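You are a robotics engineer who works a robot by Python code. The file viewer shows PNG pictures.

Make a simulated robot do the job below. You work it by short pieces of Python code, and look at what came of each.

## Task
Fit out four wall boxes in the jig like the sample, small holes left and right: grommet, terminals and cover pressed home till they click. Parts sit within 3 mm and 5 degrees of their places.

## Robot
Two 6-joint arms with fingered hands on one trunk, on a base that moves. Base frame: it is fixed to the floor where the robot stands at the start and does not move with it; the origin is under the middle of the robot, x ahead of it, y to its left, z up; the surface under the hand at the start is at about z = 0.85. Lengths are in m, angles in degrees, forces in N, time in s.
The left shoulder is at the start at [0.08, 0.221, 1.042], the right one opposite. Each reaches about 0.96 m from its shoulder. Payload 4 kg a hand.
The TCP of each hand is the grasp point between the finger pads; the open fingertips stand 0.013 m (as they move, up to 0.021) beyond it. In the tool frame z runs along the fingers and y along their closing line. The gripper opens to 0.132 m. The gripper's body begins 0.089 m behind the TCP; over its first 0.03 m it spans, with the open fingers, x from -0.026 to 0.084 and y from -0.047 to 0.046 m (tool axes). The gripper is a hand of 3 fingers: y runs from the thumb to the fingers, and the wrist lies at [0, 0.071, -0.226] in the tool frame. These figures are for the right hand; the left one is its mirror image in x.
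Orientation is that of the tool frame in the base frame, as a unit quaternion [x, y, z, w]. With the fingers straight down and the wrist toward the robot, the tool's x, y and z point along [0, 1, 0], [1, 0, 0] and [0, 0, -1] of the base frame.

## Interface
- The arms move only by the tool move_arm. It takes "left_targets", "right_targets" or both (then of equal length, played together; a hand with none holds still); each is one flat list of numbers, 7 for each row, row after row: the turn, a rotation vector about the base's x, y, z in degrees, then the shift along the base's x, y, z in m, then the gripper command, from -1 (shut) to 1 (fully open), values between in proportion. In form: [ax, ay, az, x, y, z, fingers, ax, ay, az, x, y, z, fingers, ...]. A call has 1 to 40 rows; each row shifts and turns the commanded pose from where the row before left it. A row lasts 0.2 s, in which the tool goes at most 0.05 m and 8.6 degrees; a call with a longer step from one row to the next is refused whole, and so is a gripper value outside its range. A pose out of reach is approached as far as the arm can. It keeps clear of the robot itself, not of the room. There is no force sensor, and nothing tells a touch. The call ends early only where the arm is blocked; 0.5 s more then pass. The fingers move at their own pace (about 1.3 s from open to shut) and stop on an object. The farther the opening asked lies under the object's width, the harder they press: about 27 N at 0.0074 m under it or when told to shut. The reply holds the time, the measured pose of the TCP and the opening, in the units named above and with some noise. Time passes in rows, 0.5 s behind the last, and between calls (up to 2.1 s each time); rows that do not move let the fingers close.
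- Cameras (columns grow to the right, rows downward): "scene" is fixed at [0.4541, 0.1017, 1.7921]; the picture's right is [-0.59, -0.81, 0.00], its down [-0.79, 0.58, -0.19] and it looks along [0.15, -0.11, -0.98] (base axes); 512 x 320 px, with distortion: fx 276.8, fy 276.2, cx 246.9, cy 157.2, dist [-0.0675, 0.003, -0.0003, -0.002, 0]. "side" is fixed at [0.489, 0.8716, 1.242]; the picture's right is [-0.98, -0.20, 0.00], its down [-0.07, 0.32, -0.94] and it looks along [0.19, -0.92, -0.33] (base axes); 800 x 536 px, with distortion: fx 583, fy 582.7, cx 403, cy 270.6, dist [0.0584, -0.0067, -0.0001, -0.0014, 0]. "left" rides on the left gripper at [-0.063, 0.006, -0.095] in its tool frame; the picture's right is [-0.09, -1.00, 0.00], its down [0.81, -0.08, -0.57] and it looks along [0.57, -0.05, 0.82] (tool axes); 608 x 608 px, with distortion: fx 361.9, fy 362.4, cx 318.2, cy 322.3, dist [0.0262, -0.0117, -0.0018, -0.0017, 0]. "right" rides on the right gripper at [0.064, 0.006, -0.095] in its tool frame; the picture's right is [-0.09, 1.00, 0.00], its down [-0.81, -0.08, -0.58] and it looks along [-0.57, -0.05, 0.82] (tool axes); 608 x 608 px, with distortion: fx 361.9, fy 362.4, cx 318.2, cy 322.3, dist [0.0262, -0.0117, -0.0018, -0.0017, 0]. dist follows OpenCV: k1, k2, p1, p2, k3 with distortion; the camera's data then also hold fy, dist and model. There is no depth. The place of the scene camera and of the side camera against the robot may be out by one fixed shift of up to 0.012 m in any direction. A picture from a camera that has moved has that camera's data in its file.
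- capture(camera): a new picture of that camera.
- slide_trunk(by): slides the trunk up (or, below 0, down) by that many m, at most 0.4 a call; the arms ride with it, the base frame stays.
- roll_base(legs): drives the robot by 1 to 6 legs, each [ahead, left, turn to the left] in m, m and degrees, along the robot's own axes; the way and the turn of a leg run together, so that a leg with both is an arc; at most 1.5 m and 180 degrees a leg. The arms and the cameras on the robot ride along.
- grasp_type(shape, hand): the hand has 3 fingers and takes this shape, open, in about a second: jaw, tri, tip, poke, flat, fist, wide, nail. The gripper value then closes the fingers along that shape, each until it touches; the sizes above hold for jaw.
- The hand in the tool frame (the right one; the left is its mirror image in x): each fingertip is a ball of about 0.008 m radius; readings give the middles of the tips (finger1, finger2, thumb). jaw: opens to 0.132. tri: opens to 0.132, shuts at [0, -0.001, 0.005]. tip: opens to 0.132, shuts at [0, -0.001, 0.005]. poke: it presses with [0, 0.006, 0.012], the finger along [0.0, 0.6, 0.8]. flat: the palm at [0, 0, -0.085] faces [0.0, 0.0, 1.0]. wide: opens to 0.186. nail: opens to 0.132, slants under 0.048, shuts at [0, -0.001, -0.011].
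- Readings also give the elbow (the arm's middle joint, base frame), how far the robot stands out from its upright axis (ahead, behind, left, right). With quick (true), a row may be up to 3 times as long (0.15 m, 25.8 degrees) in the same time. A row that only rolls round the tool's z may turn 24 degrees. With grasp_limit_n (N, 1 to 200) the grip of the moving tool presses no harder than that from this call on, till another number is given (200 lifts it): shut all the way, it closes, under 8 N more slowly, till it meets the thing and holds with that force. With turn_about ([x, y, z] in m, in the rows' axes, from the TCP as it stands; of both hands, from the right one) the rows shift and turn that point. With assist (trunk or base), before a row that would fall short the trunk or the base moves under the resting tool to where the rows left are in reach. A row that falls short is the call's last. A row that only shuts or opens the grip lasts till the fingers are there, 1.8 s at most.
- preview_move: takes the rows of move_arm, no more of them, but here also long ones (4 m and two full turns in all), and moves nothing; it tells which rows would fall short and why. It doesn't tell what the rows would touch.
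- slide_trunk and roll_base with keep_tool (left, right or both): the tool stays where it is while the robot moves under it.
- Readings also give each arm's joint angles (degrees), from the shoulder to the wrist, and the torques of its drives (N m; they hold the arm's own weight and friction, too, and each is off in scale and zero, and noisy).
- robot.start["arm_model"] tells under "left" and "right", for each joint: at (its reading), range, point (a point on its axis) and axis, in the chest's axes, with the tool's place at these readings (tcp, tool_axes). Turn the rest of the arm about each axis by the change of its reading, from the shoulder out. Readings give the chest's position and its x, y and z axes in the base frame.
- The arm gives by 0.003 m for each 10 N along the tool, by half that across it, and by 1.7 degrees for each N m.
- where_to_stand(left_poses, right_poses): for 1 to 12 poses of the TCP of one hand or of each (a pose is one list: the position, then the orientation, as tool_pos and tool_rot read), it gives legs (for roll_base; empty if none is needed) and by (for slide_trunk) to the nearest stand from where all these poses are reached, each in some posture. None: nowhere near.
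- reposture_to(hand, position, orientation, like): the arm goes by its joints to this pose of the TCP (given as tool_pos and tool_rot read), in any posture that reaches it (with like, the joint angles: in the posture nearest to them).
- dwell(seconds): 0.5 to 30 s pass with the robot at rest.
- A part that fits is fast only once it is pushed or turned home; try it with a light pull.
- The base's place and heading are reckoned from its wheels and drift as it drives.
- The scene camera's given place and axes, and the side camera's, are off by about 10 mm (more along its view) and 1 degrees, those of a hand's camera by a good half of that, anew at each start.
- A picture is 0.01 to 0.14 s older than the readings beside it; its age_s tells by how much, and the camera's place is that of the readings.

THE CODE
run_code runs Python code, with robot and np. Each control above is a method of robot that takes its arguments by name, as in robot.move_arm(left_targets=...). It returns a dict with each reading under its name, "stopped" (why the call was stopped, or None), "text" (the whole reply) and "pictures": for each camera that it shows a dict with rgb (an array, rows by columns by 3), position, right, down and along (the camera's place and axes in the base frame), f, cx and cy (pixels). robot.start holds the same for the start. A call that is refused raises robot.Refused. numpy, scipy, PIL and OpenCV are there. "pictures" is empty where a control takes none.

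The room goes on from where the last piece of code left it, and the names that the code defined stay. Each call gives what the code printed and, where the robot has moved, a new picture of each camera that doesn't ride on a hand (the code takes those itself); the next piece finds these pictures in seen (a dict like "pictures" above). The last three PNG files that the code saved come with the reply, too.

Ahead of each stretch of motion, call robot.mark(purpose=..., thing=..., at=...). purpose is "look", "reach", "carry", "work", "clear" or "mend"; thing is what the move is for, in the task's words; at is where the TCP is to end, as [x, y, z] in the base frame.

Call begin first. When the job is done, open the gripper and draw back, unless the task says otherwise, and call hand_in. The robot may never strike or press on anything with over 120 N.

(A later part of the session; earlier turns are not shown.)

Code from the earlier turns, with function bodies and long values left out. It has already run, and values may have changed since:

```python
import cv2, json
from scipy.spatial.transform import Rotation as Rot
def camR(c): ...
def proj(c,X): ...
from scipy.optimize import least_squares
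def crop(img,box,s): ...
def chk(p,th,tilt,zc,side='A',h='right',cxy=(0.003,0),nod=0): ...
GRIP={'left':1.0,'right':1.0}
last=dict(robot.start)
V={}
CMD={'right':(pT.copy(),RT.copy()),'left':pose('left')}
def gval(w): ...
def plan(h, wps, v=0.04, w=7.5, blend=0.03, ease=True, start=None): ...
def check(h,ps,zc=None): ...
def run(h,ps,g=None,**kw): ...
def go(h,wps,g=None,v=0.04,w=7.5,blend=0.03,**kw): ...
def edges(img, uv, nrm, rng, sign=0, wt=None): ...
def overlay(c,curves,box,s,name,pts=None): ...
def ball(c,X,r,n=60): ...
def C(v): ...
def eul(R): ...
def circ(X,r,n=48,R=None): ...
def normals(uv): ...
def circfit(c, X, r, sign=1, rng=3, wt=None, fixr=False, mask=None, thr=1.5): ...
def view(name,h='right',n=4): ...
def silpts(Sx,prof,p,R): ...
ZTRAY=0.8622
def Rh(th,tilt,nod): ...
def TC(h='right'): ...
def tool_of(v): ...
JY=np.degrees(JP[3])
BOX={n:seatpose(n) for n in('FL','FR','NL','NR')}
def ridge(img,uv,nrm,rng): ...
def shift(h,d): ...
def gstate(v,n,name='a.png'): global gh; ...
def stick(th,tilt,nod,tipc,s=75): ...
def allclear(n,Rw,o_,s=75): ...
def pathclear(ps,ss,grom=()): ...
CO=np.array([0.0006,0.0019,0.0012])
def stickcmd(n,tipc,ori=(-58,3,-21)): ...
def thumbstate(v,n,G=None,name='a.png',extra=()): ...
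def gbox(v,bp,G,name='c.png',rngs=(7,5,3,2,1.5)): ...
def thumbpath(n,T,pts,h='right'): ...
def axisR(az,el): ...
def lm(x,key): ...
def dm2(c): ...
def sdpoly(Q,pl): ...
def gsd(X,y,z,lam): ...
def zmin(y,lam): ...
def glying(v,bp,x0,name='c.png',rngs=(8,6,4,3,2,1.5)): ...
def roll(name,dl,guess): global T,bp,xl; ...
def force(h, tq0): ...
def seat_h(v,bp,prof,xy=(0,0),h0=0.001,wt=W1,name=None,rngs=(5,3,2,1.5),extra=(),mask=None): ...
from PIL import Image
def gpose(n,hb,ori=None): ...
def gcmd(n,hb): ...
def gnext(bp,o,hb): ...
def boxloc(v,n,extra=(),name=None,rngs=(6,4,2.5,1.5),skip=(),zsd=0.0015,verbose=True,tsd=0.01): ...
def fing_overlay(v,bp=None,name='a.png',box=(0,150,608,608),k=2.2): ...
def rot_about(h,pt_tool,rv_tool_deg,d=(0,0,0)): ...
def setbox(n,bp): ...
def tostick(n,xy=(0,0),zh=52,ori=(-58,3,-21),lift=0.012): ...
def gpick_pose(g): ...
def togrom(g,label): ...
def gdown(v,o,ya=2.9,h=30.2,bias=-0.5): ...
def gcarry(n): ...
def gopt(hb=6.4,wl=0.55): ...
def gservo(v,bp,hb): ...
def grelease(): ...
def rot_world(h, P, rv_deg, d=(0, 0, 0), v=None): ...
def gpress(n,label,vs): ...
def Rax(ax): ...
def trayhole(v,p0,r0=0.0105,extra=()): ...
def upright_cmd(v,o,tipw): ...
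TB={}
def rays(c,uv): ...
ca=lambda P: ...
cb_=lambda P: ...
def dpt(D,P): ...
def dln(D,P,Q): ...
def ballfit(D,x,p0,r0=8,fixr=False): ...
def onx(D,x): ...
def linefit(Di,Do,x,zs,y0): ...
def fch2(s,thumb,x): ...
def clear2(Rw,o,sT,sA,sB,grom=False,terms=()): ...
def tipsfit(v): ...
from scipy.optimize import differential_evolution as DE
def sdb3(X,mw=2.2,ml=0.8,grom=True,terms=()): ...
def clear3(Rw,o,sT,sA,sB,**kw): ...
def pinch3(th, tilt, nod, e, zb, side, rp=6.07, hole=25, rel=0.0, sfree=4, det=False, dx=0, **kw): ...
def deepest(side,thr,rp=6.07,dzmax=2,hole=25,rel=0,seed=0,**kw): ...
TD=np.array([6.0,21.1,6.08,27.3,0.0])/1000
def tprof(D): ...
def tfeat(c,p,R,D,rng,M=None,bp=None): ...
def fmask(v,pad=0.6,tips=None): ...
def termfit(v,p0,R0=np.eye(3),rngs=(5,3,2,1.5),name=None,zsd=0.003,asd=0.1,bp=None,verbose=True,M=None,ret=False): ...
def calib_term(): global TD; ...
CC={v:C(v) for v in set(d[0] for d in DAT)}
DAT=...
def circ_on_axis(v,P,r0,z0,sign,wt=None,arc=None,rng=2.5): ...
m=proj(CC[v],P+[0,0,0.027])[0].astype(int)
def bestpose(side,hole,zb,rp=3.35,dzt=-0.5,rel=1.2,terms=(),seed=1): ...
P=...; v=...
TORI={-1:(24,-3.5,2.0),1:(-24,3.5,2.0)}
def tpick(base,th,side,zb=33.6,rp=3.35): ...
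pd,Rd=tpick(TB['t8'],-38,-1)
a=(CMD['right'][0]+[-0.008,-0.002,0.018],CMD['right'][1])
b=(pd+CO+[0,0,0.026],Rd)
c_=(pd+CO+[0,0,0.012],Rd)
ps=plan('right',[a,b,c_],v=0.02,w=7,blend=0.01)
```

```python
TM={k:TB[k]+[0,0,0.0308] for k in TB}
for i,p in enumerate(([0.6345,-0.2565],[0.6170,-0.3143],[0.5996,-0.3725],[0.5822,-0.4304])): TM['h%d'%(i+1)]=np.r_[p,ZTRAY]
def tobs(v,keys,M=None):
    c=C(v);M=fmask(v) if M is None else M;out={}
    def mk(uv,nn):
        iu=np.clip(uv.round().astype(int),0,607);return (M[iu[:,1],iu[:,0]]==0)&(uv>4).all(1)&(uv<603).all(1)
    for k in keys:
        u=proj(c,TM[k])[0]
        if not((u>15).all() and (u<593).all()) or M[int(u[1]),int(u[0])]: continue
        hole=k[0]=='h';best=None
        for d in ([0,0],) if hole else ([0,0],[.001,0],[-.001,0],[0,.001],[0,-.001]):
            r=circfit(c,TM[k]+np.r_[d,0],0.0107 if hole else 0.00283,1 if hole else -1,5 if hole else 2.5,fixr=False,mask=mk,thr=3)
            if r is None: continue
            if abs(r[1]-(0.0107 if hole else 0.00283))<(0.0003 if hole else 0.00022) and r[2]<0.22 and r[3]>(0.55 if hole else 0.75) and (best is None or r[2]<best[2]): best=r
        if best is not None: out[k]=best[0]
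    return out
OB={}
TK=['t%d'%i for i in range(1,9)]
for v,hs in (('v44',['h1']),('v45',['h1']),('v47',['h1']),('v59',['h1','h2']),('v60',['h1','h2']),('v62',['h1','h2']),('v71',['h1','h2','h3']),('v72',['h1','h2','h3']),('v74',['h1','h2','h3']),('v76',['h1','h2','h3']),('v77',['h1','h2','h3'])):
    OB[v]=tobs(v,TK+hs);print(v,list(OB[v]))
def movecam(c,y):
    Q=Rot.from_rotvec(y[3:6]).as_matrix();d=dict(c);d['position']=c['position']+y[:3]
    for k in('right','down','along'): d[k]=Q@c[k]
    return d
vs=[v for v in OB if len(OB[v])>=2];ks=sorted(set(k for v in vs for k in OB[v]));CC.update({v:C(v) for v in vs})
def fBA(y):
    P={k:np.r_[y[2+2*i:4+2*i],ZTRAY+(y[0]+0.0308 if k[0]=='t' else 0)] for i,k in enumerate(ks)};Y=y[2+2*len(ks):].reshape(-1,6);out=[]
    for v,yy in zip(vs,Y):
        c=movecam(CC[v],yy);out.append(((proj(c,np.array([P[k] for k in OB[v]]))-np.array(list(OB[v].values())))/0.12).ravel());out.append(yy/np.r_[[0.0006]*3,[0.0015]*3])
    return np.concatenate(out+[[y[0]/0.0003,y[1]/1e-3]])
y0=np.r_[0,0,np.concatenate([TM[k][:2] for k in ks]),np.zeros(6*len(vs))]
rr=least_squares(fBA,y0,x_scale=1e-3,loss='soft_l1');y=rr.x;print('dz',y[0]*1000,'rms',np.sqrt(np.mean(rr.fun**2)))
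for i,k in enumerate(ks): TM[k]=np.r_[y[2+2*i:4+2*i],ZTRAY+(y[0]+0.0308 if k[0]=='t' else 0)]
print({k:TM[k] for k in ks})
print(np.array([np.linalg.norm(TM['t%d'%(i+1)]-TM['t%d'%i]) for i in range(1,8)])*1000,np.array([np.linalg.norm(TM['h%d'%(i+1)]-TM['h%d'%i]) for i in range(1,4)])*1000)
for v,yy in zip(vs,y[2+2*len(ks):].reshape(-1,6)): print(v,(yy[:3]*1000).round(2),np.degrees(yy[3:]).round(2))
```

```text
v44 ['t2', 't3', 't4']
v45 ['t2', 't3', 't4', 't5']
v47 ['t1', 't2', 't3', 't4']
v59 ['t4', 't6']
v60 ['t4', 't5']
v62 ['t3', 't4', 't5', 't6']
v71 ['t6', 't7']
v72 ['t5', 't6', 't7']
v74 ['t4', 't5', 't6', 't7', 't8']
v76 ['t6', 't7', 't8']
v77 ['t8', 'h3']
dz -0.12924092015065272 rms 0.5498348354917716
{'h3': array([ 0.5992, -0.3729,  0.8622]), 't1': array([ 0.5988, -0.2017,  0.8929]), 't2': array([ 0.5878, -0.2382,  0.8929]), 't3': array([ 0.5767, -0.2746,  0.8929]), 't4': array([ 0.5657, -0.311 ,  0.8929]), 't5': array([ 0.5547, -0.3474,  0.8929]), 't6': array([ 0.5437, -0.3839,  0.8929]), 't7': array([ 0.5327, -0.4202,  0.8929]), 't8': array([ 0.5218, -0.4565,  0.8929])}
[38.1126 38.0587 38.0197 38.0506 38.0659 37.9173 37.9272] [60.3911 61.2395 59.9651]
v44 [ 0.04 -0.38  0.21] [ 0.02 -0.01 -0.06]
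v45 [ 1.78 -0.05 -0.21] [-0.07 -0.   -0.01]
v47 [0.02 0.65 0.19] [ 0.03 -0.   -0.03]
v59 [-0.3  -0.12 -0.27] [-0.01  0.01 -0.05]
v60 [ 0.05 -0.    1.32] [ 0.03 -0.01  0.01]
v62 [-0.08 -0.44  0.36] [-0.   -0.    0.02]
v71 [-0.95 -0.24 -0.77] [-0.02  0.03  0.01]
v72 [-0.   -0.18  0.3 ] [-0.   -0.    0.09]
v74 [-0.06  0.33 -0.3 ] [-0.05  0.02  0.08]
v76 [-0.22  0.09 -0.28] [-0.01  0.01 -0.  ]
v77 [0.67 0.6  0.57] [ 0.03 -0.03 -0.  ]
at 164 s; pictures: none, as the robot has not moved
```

```python
A_=np.array([TM[k] for k in TK]);cen=A_.mean(0);dv=np.polyfit(np.arange(8)-3.5,A_[:,:2],1)[0];dv*=0.038/np.linalg.norm(dv)
for i,k in enumerate(TK): TB[k]=np.r_[cen[:2]+dv*(i-3.5),ZTRAY]
print((np.array([TB[k][:2] for k in TK])-A_[:,:2]).round(5)*1000)
HP={'h%d'%(i+1):np.r_[np.array([0.6168,-0.3147])+dv/0.038*0.0608*(i-1),ZTRAY] for i in range(4)}
PRESENT=list(TK)
def trayloc(v,present=None,holes=('h1','h2','h3'),name=None,skip=(),extra=(),rngs=(7,4,2.5,1.5)):
    present=PRESENT if present is None else present
    c0=C(v);M=fmask(v);y=np.zeros(6);pr=tprof(TD);t=np.linspace(0,2*np.pi,40,endpoint=False);Dc=np.c_[np.cos(t),np.sin(t),0*t]
    for prof,p,R in extra:
        for (r0,z0),(r1,z1) in zip(prof[:-1],prof[1:]):
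            uv=proj(c0,np.r_[circ(p+R@[0,0,z0],r0+.001,24,R),circ(p+R@[0,0,z1],r1+.001,24,R)]);cv2.fillConvexPoly(M,cv2.convexHull(uv.round().astype(np.int32)),1)
    for rng in rngs:
        c=movecam(c0,y);X=[];N=[];E=[];tag=[];Mk=M.copy()
        for k in sorted(present,key=lambda k:np.linalg.norm(TB[k]-c['position'])):
            u=proj(c,TB[k]+[0,0,0.015])[0]
            if (u<0).any() or (u>608).any() or (TB[k]-c['position'])@c['along']<0.03: continue
            if k not in skip:
                A,e,kd=tfeat(c,TB[k],np.eye(3),TD,rng,Mk)
                if len(A)>20: X.append(silpts(A,pr,TB[k],np.eye(3)));N.append(A[:,5:7]);E.append(e);tag+=[k]*len(A)
            cv2.fillConvexPoly(Mk,cv2.convexHull(proj(c,np.r_[circ(TB[k],.0068,16),circ(TB[k]+[0,0,.031],.0068,16)]).round().astype(np.int32)),1)
        for k,P,r_ in [(k,HP[k],0.0107) for k in holes]+[(k,TB[k],RTH) for k in TK if k not in present and k not in skip]:
            if (P-c['position'])@c['along']<0.03: continue
            Q=P+Dc*r_;uv=proj(c,Q);nn=normals(uv);ok=(uv>6).all(1)&(uv<601).all(1);iu=np.clip(uv.round().astype(int),0,607);ok&=Mk[iu[:,1],iu[:,0]]==0
            if ok.sum()<20: continue
            e,s=edges(c['rgb'],uv,nn,min(rng,4),1);ok&=s>3
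            X.append(Q[ok]);N.append(nn[ok]);E.append(e[ok]);tag+=[k]*ok.sum()
        X,N,E,tag=np.concatenate(X),np.concatenate(N),np.concatenate(E),np.array(tag)
        f=lambda yy:np.r_[np.sum((proj(movecam(c0,yy),X)-E)*N,1),1.5*yy/np.r_[[0.001]*3,[0.0012]*3]]
        rr=least_squares(f,y,loss='cauchy',f_scale=0.4 if rng<3 else 1.5,x_scale=1e-3);y=rr.x
    res=rr.fun[:len(X)];print(v,'cam fix',(y[:3]*1000).round(2),np.degrees(y[3:]).round(2),{str(k):(int((tag==k).sum()),round(float(np.median(np.abs(res[tag==k]))),2)) for k in sorted(set(tag))})
    c=movecam(c0,y)
    if name: uv=proj(c,X);overlay(c,[(uv[np.abs(res)<.7],'red'),(uv[np.abs(res)>=.7],'cyan')],np.array([100,60,540,560]),2.2,name)
    tcm=TC('right');R=camR(c).T@camR(tcm);return c['position']-R@tcm['position'],R
RTH=0.0028
for v in ('v45','v60','v71','v76'): trayloc(v,holes=('h1',))
tp,tR=trayloc('v77',name='a.png');print(tp,tR.T@(TB['t8']+[0,0,0.027]-tp)*1000)
```

```text
[[-0.07 -0.16]
 [-0.03 -0.06]
 [ 0.03 -0.01]
 [ 0.02  0.01]
 [ 0.01  0.07]
 [ 0.06  0.12]
 [ 0.01  0.05]
 [-0.02 -0.02]]
v45 cam fix [ 1.68  0.35 -0.28] [-0.17 -0.09 -0.05] {'t2': (157, 0.3), 't3': (159, 0.19), 't4': (161, 0.13), 't5': (121, 0.15)}
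v60 cam fix [0.09 0.61 1.24] [-0.14 -0.   -0.04] {'t3': (100, 0.35), 't4': (149, 0.21), 't5': (158, 0.12), 't6': (134, 0.1), 't7': (101, 0.12)}
v71 cam fix [-1.01  0.42 -0.58] [-0.23 -0.01 -0.06] {'t4': (43, 0.38), 't5': (137, 0.26), 't6': (125, 0.16), 't7': (150, 0.19), 't8': (116, 0.1)}
v76 cam fix [-0.62  0.29 -0.6 ] [ 0.01 -0.18 -0.06] {'t3': (82, 0.21), 't4': (104, 0.33), 't5': (122, 0.41), 't6': (133, 0.3), 't7': (145, 0.13), 't8': (159, 0.17)}
v77 cam fix [ 0.84 -0.06  0.13] [ 0.29 -0.01  0.05] {'h1': (40, 0.37), 'h2': (40, 0.28), 'h3': (40, 0.27), 't4': (55, 0.45), 't5': (75, 0.33), 't6': (62, 0.25), 't8': (70, 0.14)}
[ 0.519  -0.4623  0.9096] [-4.9648  2.0488 20.7298]
at 164 s; pictures: a.png
```

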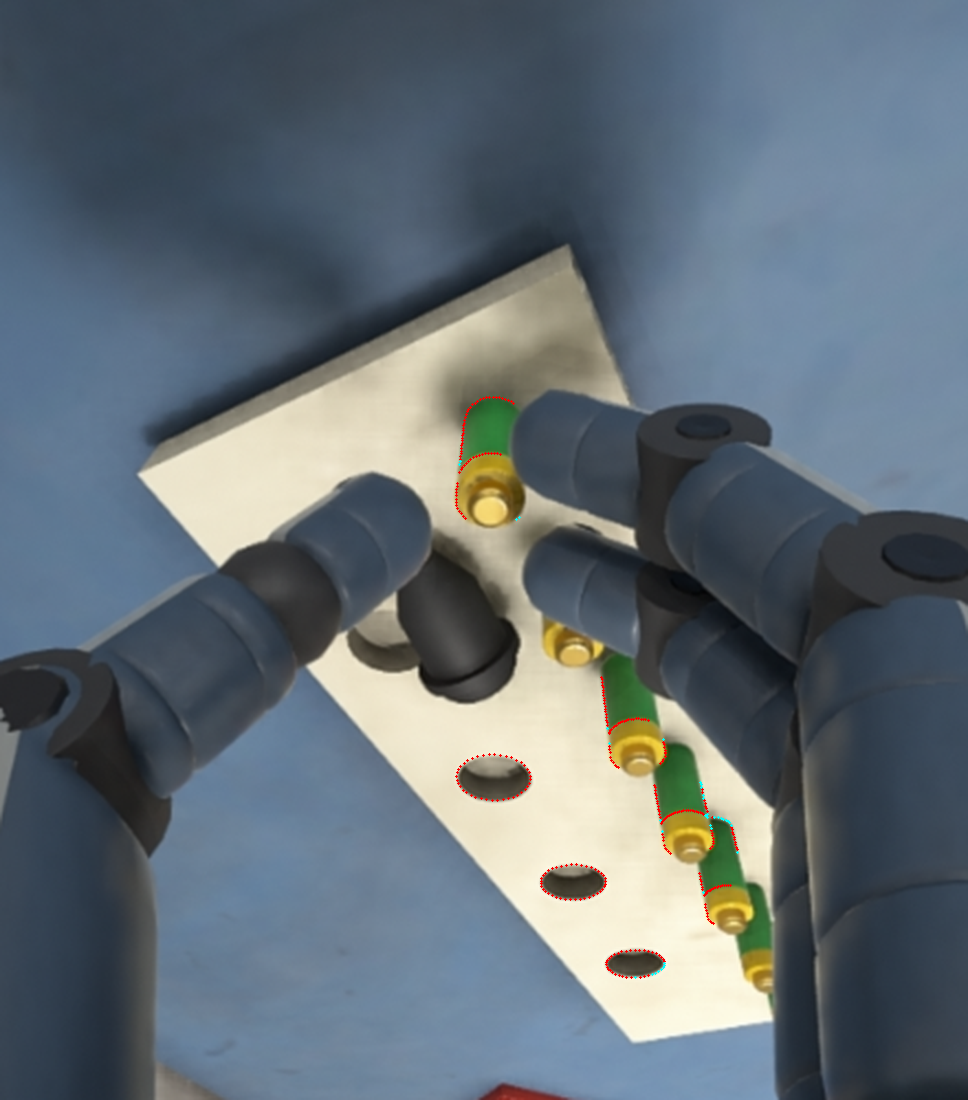

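```python
def tdown(v,k,side,tpR,zb=33.1):
    tp,tR=tpR;th=np.degrees(np.arctan2(-tR[1,1],-tR[0,1]));pd,Rd=tpick(TB[k],th,side,zb)
    d=pd-tp;print('   move',(d*1000).round(2),'top in tool',(tR.T@(TB[k]+[0,0,0.027]-tp)*1000).round(2),'want',(Rd.T@(TB[k]+[0,0,0.027]-pd)*1000).round(2));return shift('right',d)
t=tdown('v77','t8',-1,(tp,tR),32.7)
go('right',[t],v=0.006)
view('v78');tpR=trayloc('v78');t=tdown('v78','t8',-1,tpR)
crop(V['v78']['rgb'],(230,200,430,400),5).save('a.png')
```

```text
move [ -1.48   0.8  -10.53] top in tool [-4.96  2.05 20.73] want [-5.91  0.13 10.29]
ik err 0.0000 min [  29.    6.   83.   -5.  -48. -168.] max [  29.    6.   84.   -5.  -47. -167.]
stopped: None | t 164.7 | right [0.5182, -0.4595, 0.9014] [-0.439, 0.898, -0.002, 0.034] open 0.0129 q [28.7, 6.1, 0.0, 82.2, -4.9, -46.3, -167.5] chest [0.0017, -0.0011, 1.5408]
   meas-cmd mm [ 1.5 -0.6 -1.3] deg [-0.03  0.13  0.17] tq [-0.08, 11.01, -1.24, 6.88, 0.05, 0.62, 0.15]
v78 cam fix [-1.04 -0.71  0.18] [ 0.16 -0.   -0.01] {'h1': (40, 0.32), 'h2': (40, 0.29), 'h3': (40, 0.37), 't4': (48, 0.52), 't5': (102, 0.45), 't6': (87, 0.36), 't7': (43, 0.23), 't8': (95, 0.18)}
   move [-0.39 -0.47 -0.4 ] top in tool [-5.24  0.16 11.05] want [-5.89  0.14 10.69]
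at 165 s; pictures: scene, side, a.png
```

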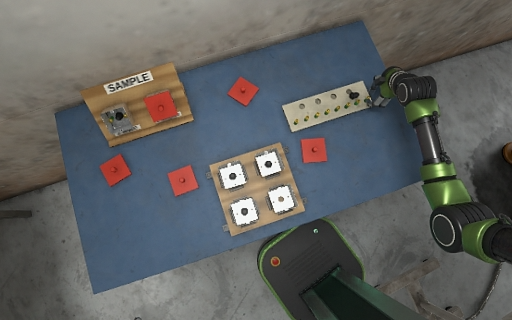

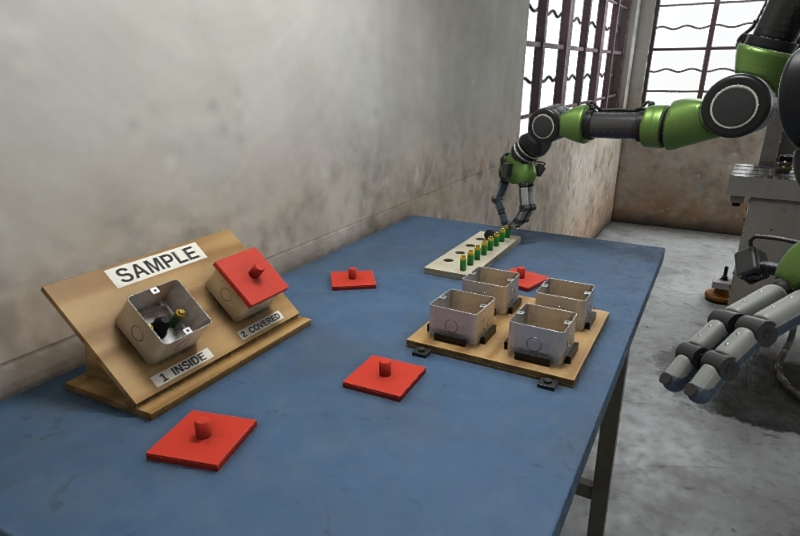

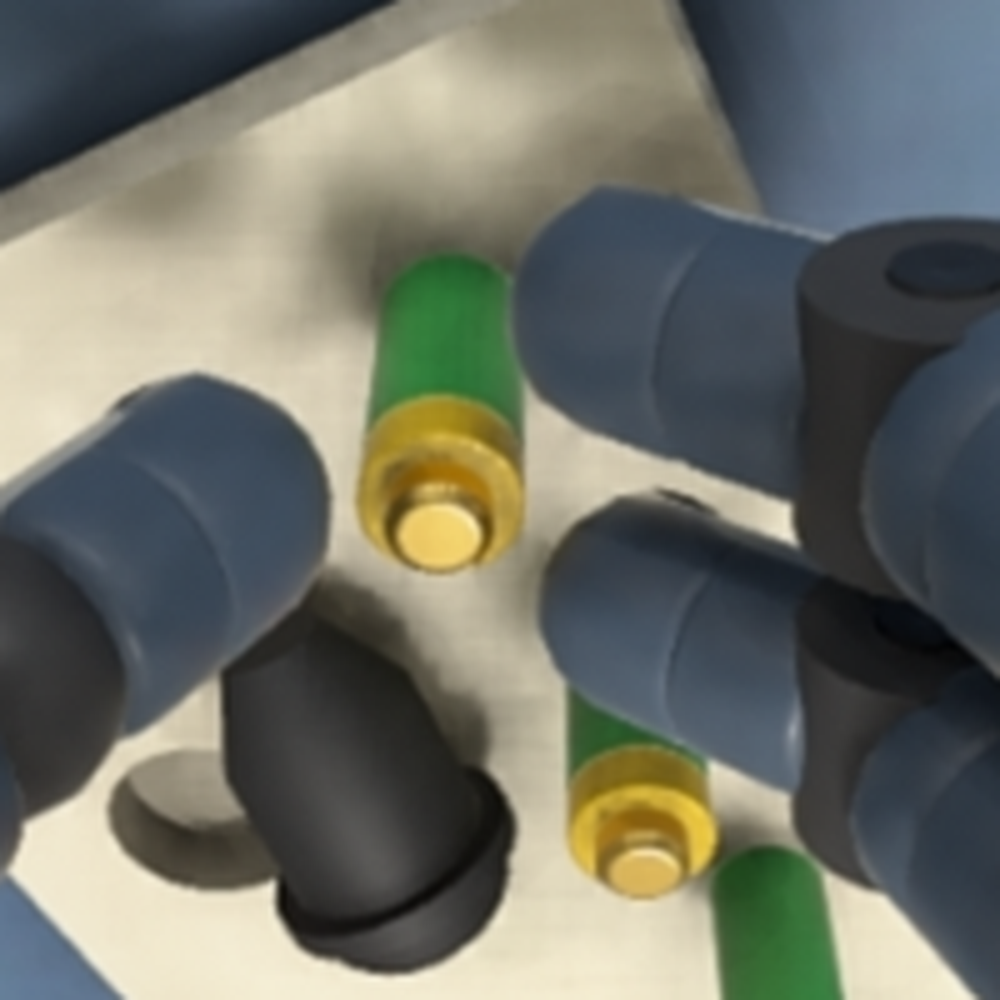

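```python
r=run('right',[t,t,t],[GRIP['right'],GRIP['right'],gval(0.0016)],grasp_limit_n=3)
print(last['right_fingertips'])
view('v79');tpR=trayloc('v79',skip=('t8',));o=termfit('v79',TB['t8'],zsd=0.0002,name='b.png')
crop(V['v79']['rgb'],(230,200,430,400),5).save('a.png')
```

```text
stopped: None | t 166.4 | right [0.5184, -0.4604, 0.9021] [-0.439, 0.898, -0.003, 0.034] open 0.0 q [28.8, 6.1, 0.0, 82.3, -4.7, -46.4, -167.7] chest [0.0015, -0.0008, 1.5408]
   meas-cmd mm [ 2.1 -1.1 -0.2] deg [-0.13  0.08  0.16] tq [0.32, 9.71, -1.0, 7.08, 0.07, 0.61, -0.04]
[[0.0125, 0.0027, 0.005], [-0.0122, 0.0065, 0.0054], [0.0008, -0.0077, 0.0046]]
v79 cam fix [ 0.17 -2.46  0.86] [0.22 0.01 0.16] {'h1': (40, 0.25), 'h2': (40, 0.14), 'h3': (40, 0.28), 't5': (59, 0.33), 't6': (55, 0.23)}
v79 terminal [ 0.5217 -0.4565  0.8622] axis [0. 0. 1.] lean 0.0 top in tool [-5.78 -0.77 10.57] [-0.06  -0.035 -0.998] res 0.00 n [0, 0, 0]
at 166 s; pictures: scene, side, b.png, a.png
```

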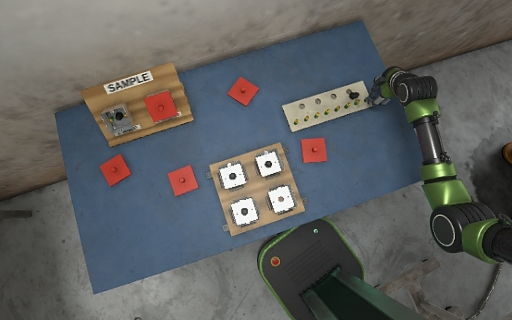

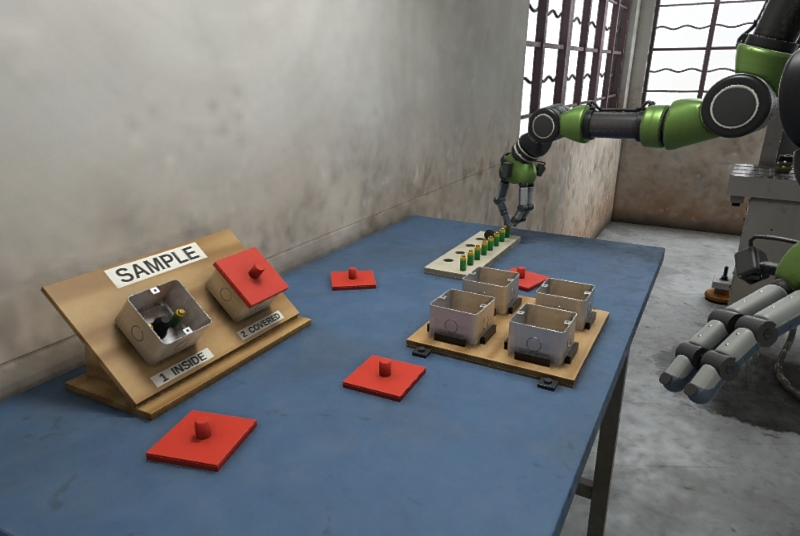

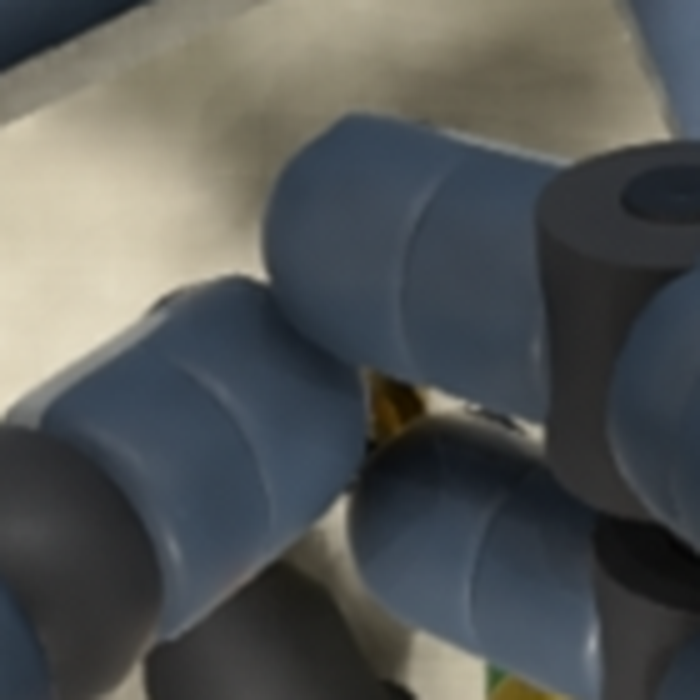

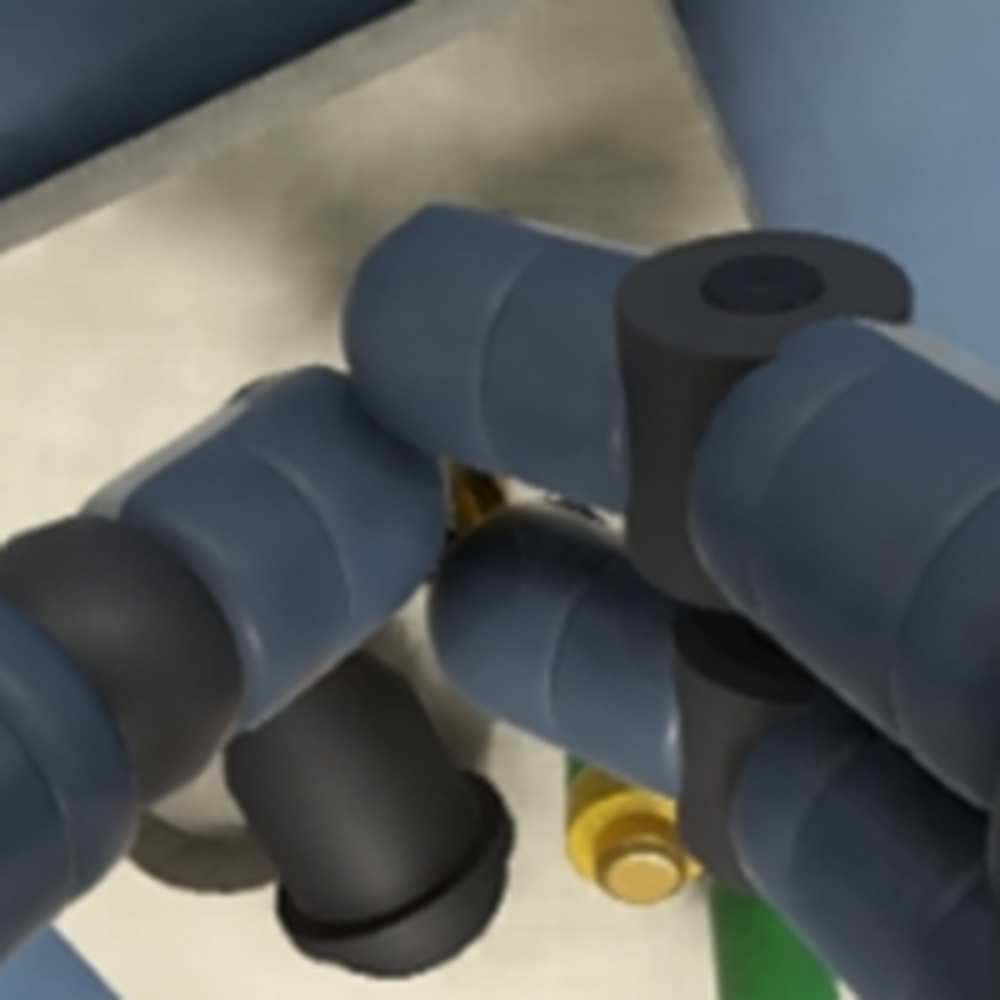

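```python
def pinch4(th,tilt,nod,zb,side,lx=0,ly=0,rp=5.45,hole=25,rel=0.7,det=False,Lp=35.5,**kw):
    # lx, ly: lean of the terminal (deg); the pin tip stays over the hole
    R=Rh(th,tilt,nod);dT=rp+8.8;dA=rp+7.8;ax=np.array([np.tan(np.radians(lx)),np.tan(np.radians(ly)),1]);ax/=np.linalg.norm(ax)
    perp=lambda u:u-(u@ax)*ax
    a=perp(R@[12*side,0,0.6]);b=perp(R@[0,1,0]);A_,B_,C_=b@b,2*a@b,a@a-(dT+dA)**2
    S=(-B_+np.sqrt(max(B_*B_-4*A_*C_,0)))/2/A_;sT=S/2+0.5;sA=S/2-0.5
    T=R@[0,-sT,4.3];A=R@[12*side,sA,4.9];P=T+(A-T)*dT/(dT+dA)
    o=np.array([Lp*ax[0],hole+Lp*ax[1],zb])-P
    cl=[clear3(R,o,sT+k,*((sA+k,sA-1 if k==0 else sA+k)[::side]),**kw) for k in (0,rel)];dz=(A-T)@ax
    if det: return dict(sT=round(sT,1),tcp=o.round(1),T=(o+T).round(1),A=(o+A).round(1),free=(o+R@[-12*side,sA-1,4.9]).round(1),cl=np.round(cl,1).tolist(),dz=round(dz,1))
    return np.min(cl),dz
for L in (0.01,3,6):
    def f(x):
        c,dz=pinch4(x[0],x[1],x[2],x[3],-1,x[4],x[5],terms=(-25,));return x[3]+6*max(0,-c)+6*max(0,abs(dz+0.4)-0.3)+6*max(0,np.hypot(x[4],x[5])-L)
    r=DE(f,[(0,60),(-20,20),(-15,15),(30,44),(-L,L),(-L,L)],seed=0,maxiter=45,popsize=10,tol=1e-3,polish=False)
    print(L,r.x.round(1),pinch4(*r.x[:4],-1,*r.x[4:],det=True,terms=(-25,)))
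for mw in (1.2,2.2):
  for zb in (40,39,38,37):
    def f(x):
        c,dz=pinch4(x[0],x[1],x[2],zb,-1,rel=0,mw=mw);return -c+3*max(0,abs(dz+0.4)-0.15)
    r=DE(f,[(10,40),(-15,10),(-10,10)],seed=0,maxiter=20,popsize=10,tol=1e-3,polish=False);print(mw,zb,r.x.round(1),pinch4(*r.x,zb,-1,det=True,mw=mw)['cl'])
```

```text
0.01 [20.4 -4.5  1.1 39.4  0.  -0. ] {'sT': np.float64(12.9), 'tcp': array([ 2.2, 18.8, 43.5]), 'T': array([14.2, 23.6, 39.5]), 'A': array([-13.2,  26.3,  39.4]), 'free': array([-3.9,  4.2, 37.5]), 'cl': [[0.2, 0.6, 0.0], [-0.0, 0.0, 0.2]], 'dz': np.float64(-0.1)}
3 [17.1  2.3 -2.4 37.8 -0.2 -2.8] {'sT': np.float64(12.9), 'tcp': array([ 1.8, 17.5, 42.7]), 'T': array([14. , 21.1, 37.9]), 'A': array([-13.2,  25.3,  37.8]), 'free': array([-5.2,  2.7, 38.7]), 'cl': [[0.5, 1.5, 0.4], [0.0, 0.9, 0.0]], 'dz': np.float64(-0.2)}
6 [21.2 -0.6 -1.3 37.6  0.1 -3.9] {'sT': np.float64(12.9), 'tcp': array([ 2.4, 16.8, 42.1]), 'T': array([14.3, 21.4, 37.5]), 'A': array([-13.1,  23.7,  37.6]), 'free': array([-3.5,  1.6, 37.3]), 'cl': [[0.3, 0.3, 0.3], [0.0, 0.4, 0.0]], 'dz': np.float64(-0.1)}
1.2 40 [20.9 -4.1  1.5] [[1.1, 1.1, 1.1], [0.9, 0.4, 1.4]]
1.2 39 [19.9 -2.2  0.7] [[0.9, 0.9, 0.9], [0.7, 0.1, 1.0]]
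1.2 38 [18.7 -0.7 -0.4] [[0.7, 0.6, 0.7], [0.5, -0.1, 0.6]]
1.2 37 [16.7  1.4 -1.5] [[0.2, 0.2, 0.2], [0.0, -0.5, 0.2]]
2.2 40 [21.8 -6.   2.7] [[0.3, 0.3, 0.3], [0.1, -0.2, 0.2]]
2.2 39 [20.7 -4.3  1.5] [[0.1, 0.1, 0.1], [-0.2, -0.3, -0.1]]
2.2 38 [19.6 -2.4  0.4] [[-0.2, -0.1, -0.2], [-0.4, -0.5, -0.5]]
2.2 37 [17.6 -0.2 -0.7] [[-0.6, -0.2, -0.6], [-0.8, -1.0, -1.0]]
at 166 s; pictures: none, as the robot has not moved
```

```python
TORI={-1:(19.5,-2.0,0.2),1:(-19.5,2.0,0.2)}
def tdown(v,k,side,tpR,zb=30.0,rp=5.45,rot=False):
    tp,tR=tpR;th=np.degrees(np.arctan2(-tR[1,1],-tR[0,1]));pd,Rd=tpick(TB[k],th,side,zb,rp)
    d=pd-tp;print('   move',(d*1000).round(2),'top in tool',(tR.T@(TB[k]+[0,0,0.027]-tp)*1000).round(2),'want',(Rd.T@(TB[k]+[0,0,0.027]-pd)*1000).round(2),'turn',np.degrees(Rot.from_matrix(Rd@tR.T).as_rotvec()).round(2))
    return (CMD['right'][0]+d,Rd@tR.T@CMD['right'][1] if rot else CMD['right'][1])
cmd_now=CMD['right'];CMD['right']=V['v78']['cmd'];t=tdown('v78','t8',-1,trayloc('v78'),29.9,rot=True);CMD['right']=cmd_now
robot.mark(purpose='mend',thing='first terminal',at=list(map(float,t[0])))
mid=((t[0]+cmd_now[0])/2,t[1])
run('right',[cmd_now,mid,t,t],gval(0.015))
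view('v80');tpR=trayloc('v80');t=tdown('v80','t8',-1,tpR);o=termfit('v80',TB['t8'],zsd=0.0002,name='b.png')
crop(V['v80']['rgb'],(230,200,430,400),5).save('a.png')
```

```text
v78 cam fix [-1.04 -0.71  0.18] [ 0.16 -0.   -0.01] {'h1': (40, 0.32), 'h2': (40, 0.29), 'h3': (40, 0.37), 't4': (48, 0.52), 't5': (102, 0.45), 't6': (87, 0.36), 't7': (43, 0.23), 't8': (95, 0.18)}
   move [-0.16 -0.45 -3.42] top in tool [-5.24  0.16 11.05] want [-6.12 -0.04  7.5 ] turn [-0.11  2.42 -0.04]
stopped: None | t 168.2 | right [0.5183, -0.4592, 0.8984] [-0.439, 0.898, 0.006, 0.016] open 0.0153 q [28.1, 7.4, 0.0, 80.5, -6.4, -48.2, -167.0] chest [0.0021, -0.0011, 1.5408]
   meas-cmd mm [ 1.8  0.1 -0.9] deg [ 0.01 -0.04  0.23] tq [0.84, 10.7, -1.4, 6.43, 0.03, 0.49, -0.02]
v80 cam fix [-0.06  0.01 -1.14] [ 0.27  0.   -0.21] {'h1': (38, 0.55), 'h2': (40, 0.34), 'h3': (40, 0.19), 't4': (55, 0.38), 't5': (101, 0.41), 't6': (112, 0.26), 't7': (58, 0.69), 't8': (114, 0.38)}
   move [ 0.35 -0.64  0.62] top in tool [-5.82 -0.75  7.  ] want [-6.12 -0.04  7.6 ] turn [-0.33 -0.08 -0.01]
v80 terminal [ 0.5227 -0.4562  0.8609] axis [-0.001  0.004  1.   ] lean 0.2 top in tool [-7.   -1.13  8.87] [-0.038  0.001 -0.999] res 0.15 n [67, 25, 27]
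at 168 s; pictures: scene, side, b.png, a.png
```

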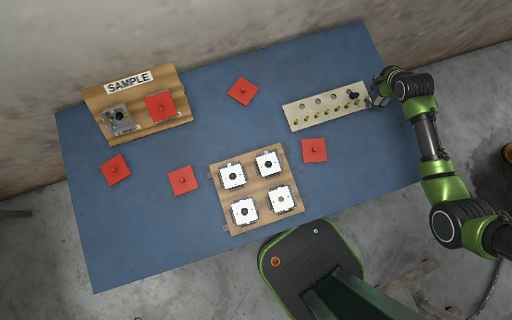

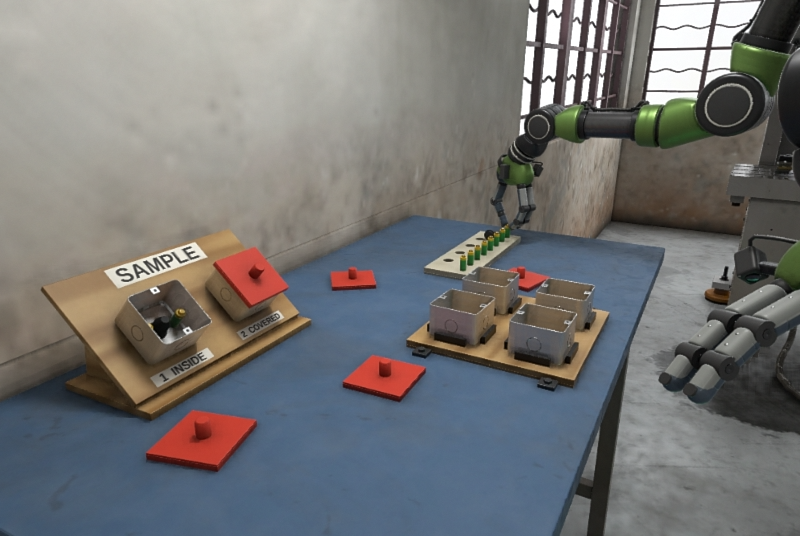

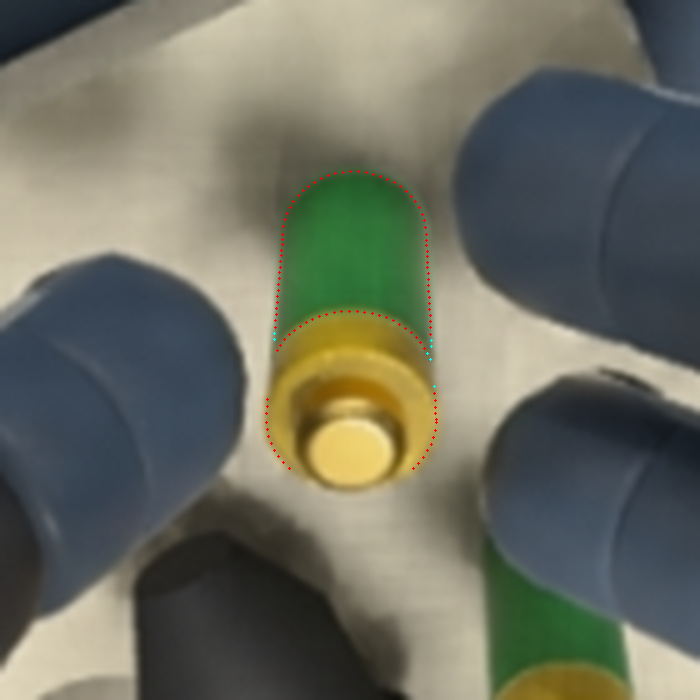

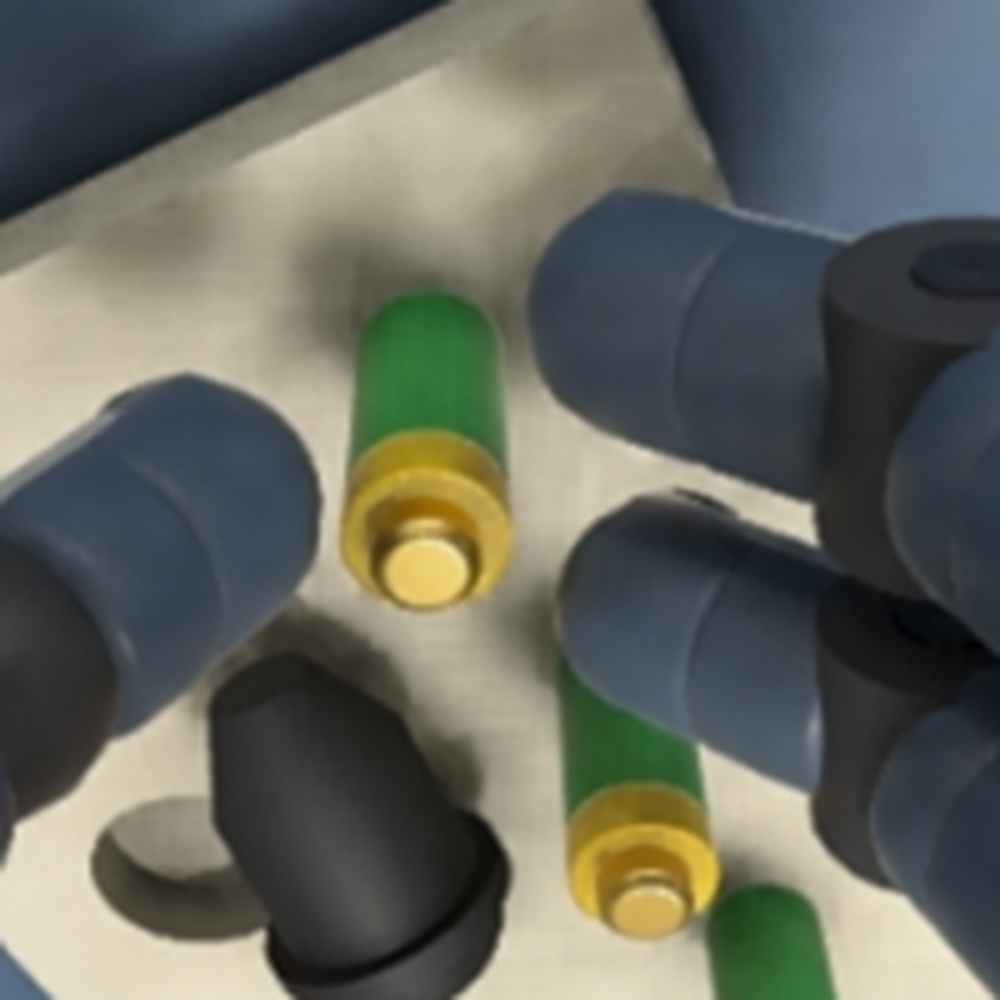

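```python
def tstand(v,k,name=None,holes=('h1','h2','h3')):
    tp,tR=trayloc(v,skip=(k,),holes=holes);tp0,tR0=tool_of(v)
    p0=tp0+tR0@tR.T@(TB[k]-tp);o=termfit(v,p0,zsd=1e-5,name=name,asd=0.03);return o
def tmove(v,o,side,zb=30.0,rp=5.45):
    tp,tR=tool_of(v);th=np.degrees(np.arctan2(-tR[1,1],-tR[0,1]));top=o[0]+o[1][:,2]*0.027;pd,Rd=tpick(top-[0,0,0.027],th,side,zb,rp)
    d=pd-tp;print('   move',(d*1000).round(2),'top in tool',(tR.T@(top-tp)*1000).round(2),'want',(Rd.T@(top-pd)*1000).round(2));return shift('right',d)
for v in ('v77','v78','v80'):
    o=tstand(v,'t8');t=tmove(v,o,-1)
def tipfit(v,name=None):
    # places of the three tip balls along the closing line, from their outlines
    tcm=TC('right');c=dict(tcm);c['rgb']=C(v)['rgb'];ft=np.array(V[v]['read']['right_fingertips'])*1000;out=[];L=[]
    for (x,z,r,sg),t in zip(((12,4.9,8,1),(-12,4.9,8,1),(0,4.3,9,-1)),ft):
        y=np.array([t[1],z])
        for rng in (5,2.5,1.5):
            P=lambda y:np.array([x,y[0],y[1]])/1000
            B=lambda y:proj(c,ball(c,P(y),r/1000,48));uv=B(y);nn=normals(uv);nn*=np.sign(np.sum(nn*(uv-uv.mean(0)),1))[:,None]
            E,s=edges(c['rgb'],uv,nn,rng,0);ok=(s>4)&(nn[:,0]*sg<-0.35)
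            rr=least_squares(lambda y_:np.r_[np.sum((B(y_)-E)*nn,1)[ok],(y_[1]-z)*0.5],y,loss='cauchy',f_scale=0.4);y=rr.x
        out.append(y);L.append(B(y)[ok])
    print('   tips A,B,T (y,z)',np.round(out,2).tolist(),'read',ft[:,1])
    if name: overlay(c,L,np.array([230,200,430,400]),5,name)
    return np.array(out)
tipfit('v80','a.png')
```

```text
v77 cam fix [ 0.56 -1.3   1.31] [0.21 0.   0.21] {'h1': (40, 0.29), 'h2': (40, 0.21), 'h3': (40, 0.19), 't4': (59, 0.5), 't5': (76, 0.35), 't6': (62, 0.3)}
v77 terminal [ 0.5213 -0.4568  0.8607] axis [ 0.004 -0.001  1.   ] lean 0.3 top in tool [-5.43  1.82 21.46] [-0.061 -0.038 -0.997] res 0.10 n [37, 25, 17]
   move [ -0.74   0.96 -14.17] top in tool [-5.41  1.83 21.86] want [-6.12 -0.04  7.6 ]
v78 cam fix [-1.33 -1.17  0.73] [0.12 0.   0.  ] {'h1': (40, 0.28), 'h2': (40, 0.27), 'h3': (40, 0.33), 't4': (49, 0.53), 't5': (102, 0.36), 't6': (87, 0.33), 't7': (43, 0.3)}
v78 terminal [ 0.523  -0.456   0.8614] axis [ 0.002 -0.001  1.   ] lean 0.1 top in tool [-5.48  0.01 11.17] [-0.061 -0.04  -0.997] res 0.16 n [44, 26, 26]
   move [ 0.11 -0.39 -3.83] top in tool [-5.46  0.03 11.57] want [-6.12 -0.04  7.6 ]
v80 cam fix [ 0.24 -1.22  0.54] [0.   0.   0.17] {'h1': (40, 0.38), 'h2': (40, 0.28), 'h3': (40, 0.26), 't4': (56, 0.43), 't5': (100, 0.22), 't6': (113, 0.32), 't7': (77, 0.3)}
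v80 terminal [ 0.5224 -0.4564  0.8617] axis [-0.004  0.001  1.   ] lean 0.3 top in tool [-6.52 -1.06  8.06] [-0.033  0.002 -0.999] res 0.15 n [67, 25, 26]
   move [ 1.06 -0.29 -0.84] top in tool [-6.5  -1.07  8.46] want [-6.12 -0.04  7.6 ]
   tips A,B,T (y,z) [[15.34, 3.97], [15.76, 5.7], [-16.56, 4.15]] read [ 14.4  15.9 -15.7]
at 168 s; pictures: a.png
```

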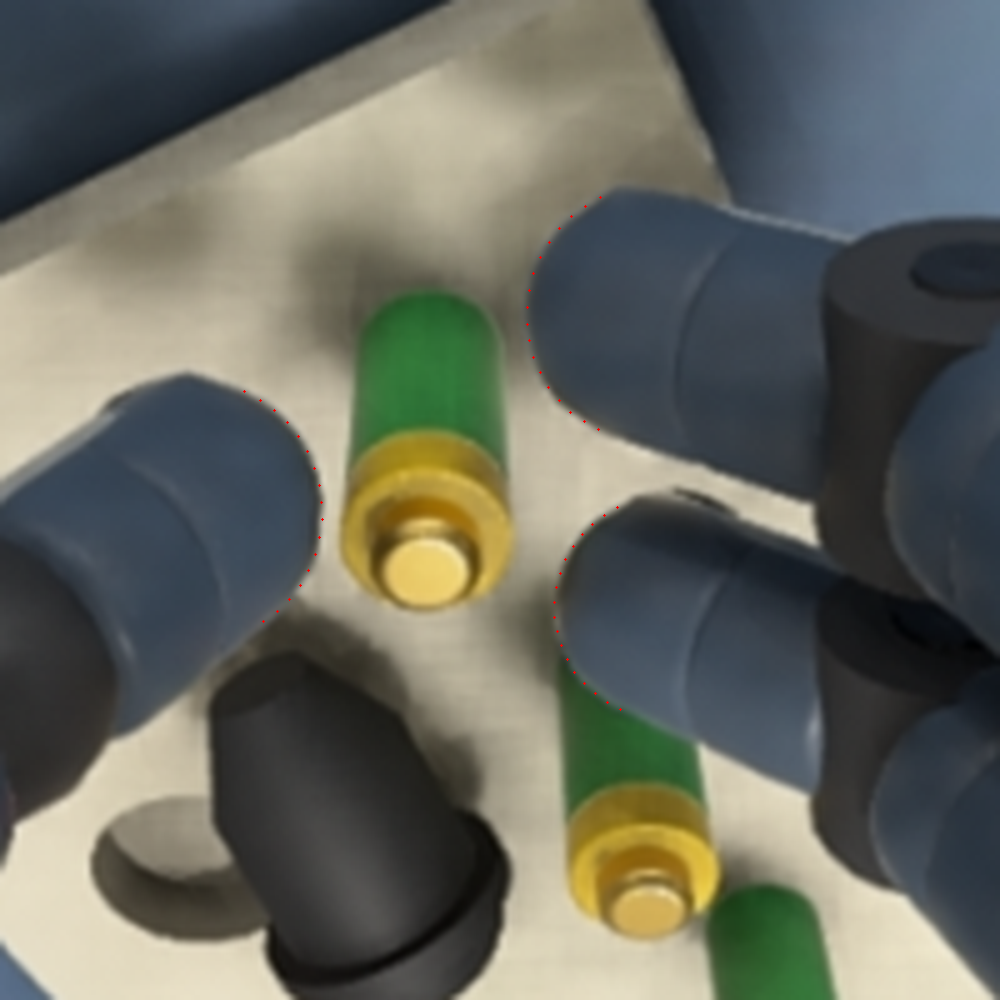

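```python
run('right',[t,t])
view('v81');o=tstand('v81','t8');t=tmove('v81',o,-1)
err=(t[0]-CMD['right'][0])*1000
if np.abs(err).max()<0.75:
    run('right',[CMD['right']],gval(0.0063),grasp_limit_n=2.5)
    view('v82');o2=tstand('v82','t8',name='b.png');tmove('v82',o2,-1);tipfit('v82','a.png')
```

```text
stopped: None | t 168.7 | right [0.518, -0.4607, 0.8973] [-0.439, 0.898, 0.007, 0.016] open 0.0153 q [28.1, 7.6, 0.0, 80.1, -6.4, -48.0, -167.0] chest [0.0018, -0.0011, 1.5408]
   meas-cmd mm [ 0.4 -1.1 -1.1] deg [0.11 0.01 0.23] tq [-0.23, 11.22, -1.51, 7.39, -0.13, 0.66, 0.04]
v81 cam fix [-0.46 -1.48  1.3 ] [ 0.01 -0.   -0.04] {'h1': (40, 0.51), 'h2': (40, 0.27), 'h3': (40, 0.21), 't4': (52, 0.51), 't5': (99, 0.22), 't6': (114, 0.36), 't7': (77, 0.27)}
v81 terminal [ 0.5229 -0.456   0.8609] axis [-0.     0.001  1.   ] lean 0.1 top in tool [-6.54 -0.67  7.26] [-0.035  0.002 -0.999] res 0.14 n [64, 27, 25]
   move [ 0.72 -0.04 -0.05] top in tool [-6.53 -0.67  7.66] want [-6.12 -0.04  7.6 ]
stopped: None | t 170.1 | right [0.5182, -0.4607, 0.8977] [-0.439, 0.898, 0.006, 0.016] open 0.0071 q [28.1, 7.6, 0.0, 80.2, -6.4, -48.1, -166.9] chest [0.0018, -0.001, 1.5408]
   meas-cmd mm [ 0.6 -1.1 -0.7] deg [ 0.01 -0.04  0.23] tq [-0.08, 10.71, -1.03, 6.67, -0.01, 0.47, -0.01]
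v82 cam fix [-0.26 -1.7   0.89] [ 0.15  0.   -0.01] {'h1': (40, 0.27), 'h2': (40, 0.23), 'h3': (40, 0.24), 't4': (25, 0.85), 't5': (92, 0.26), 't6': (87, 0.34), 't7': (45, 0.31)}
v82 terminal [ 0.5222 -0.4559  0.8612] axis [ 0.01  -0.007  1.   ] lean 0.7 top in tool [-6.11 -0.18  7.28] [-0.035 -0.012 -0.999] res 0.13 n [32, 4, 18]
   move [ 0.07 -0.08 -0.08] top in tool [-6.1  -0.17  7.68] want [-6.12 -0.04  7.6 ]
   tips A,B,T (y,z) [[11.83, 4.03], [11.56, 5.83], [-11.68, 3.87]] read [ 11.9  11.4 -11. ]
at 170 s; pictures: scene, side, b.png, a.png
```

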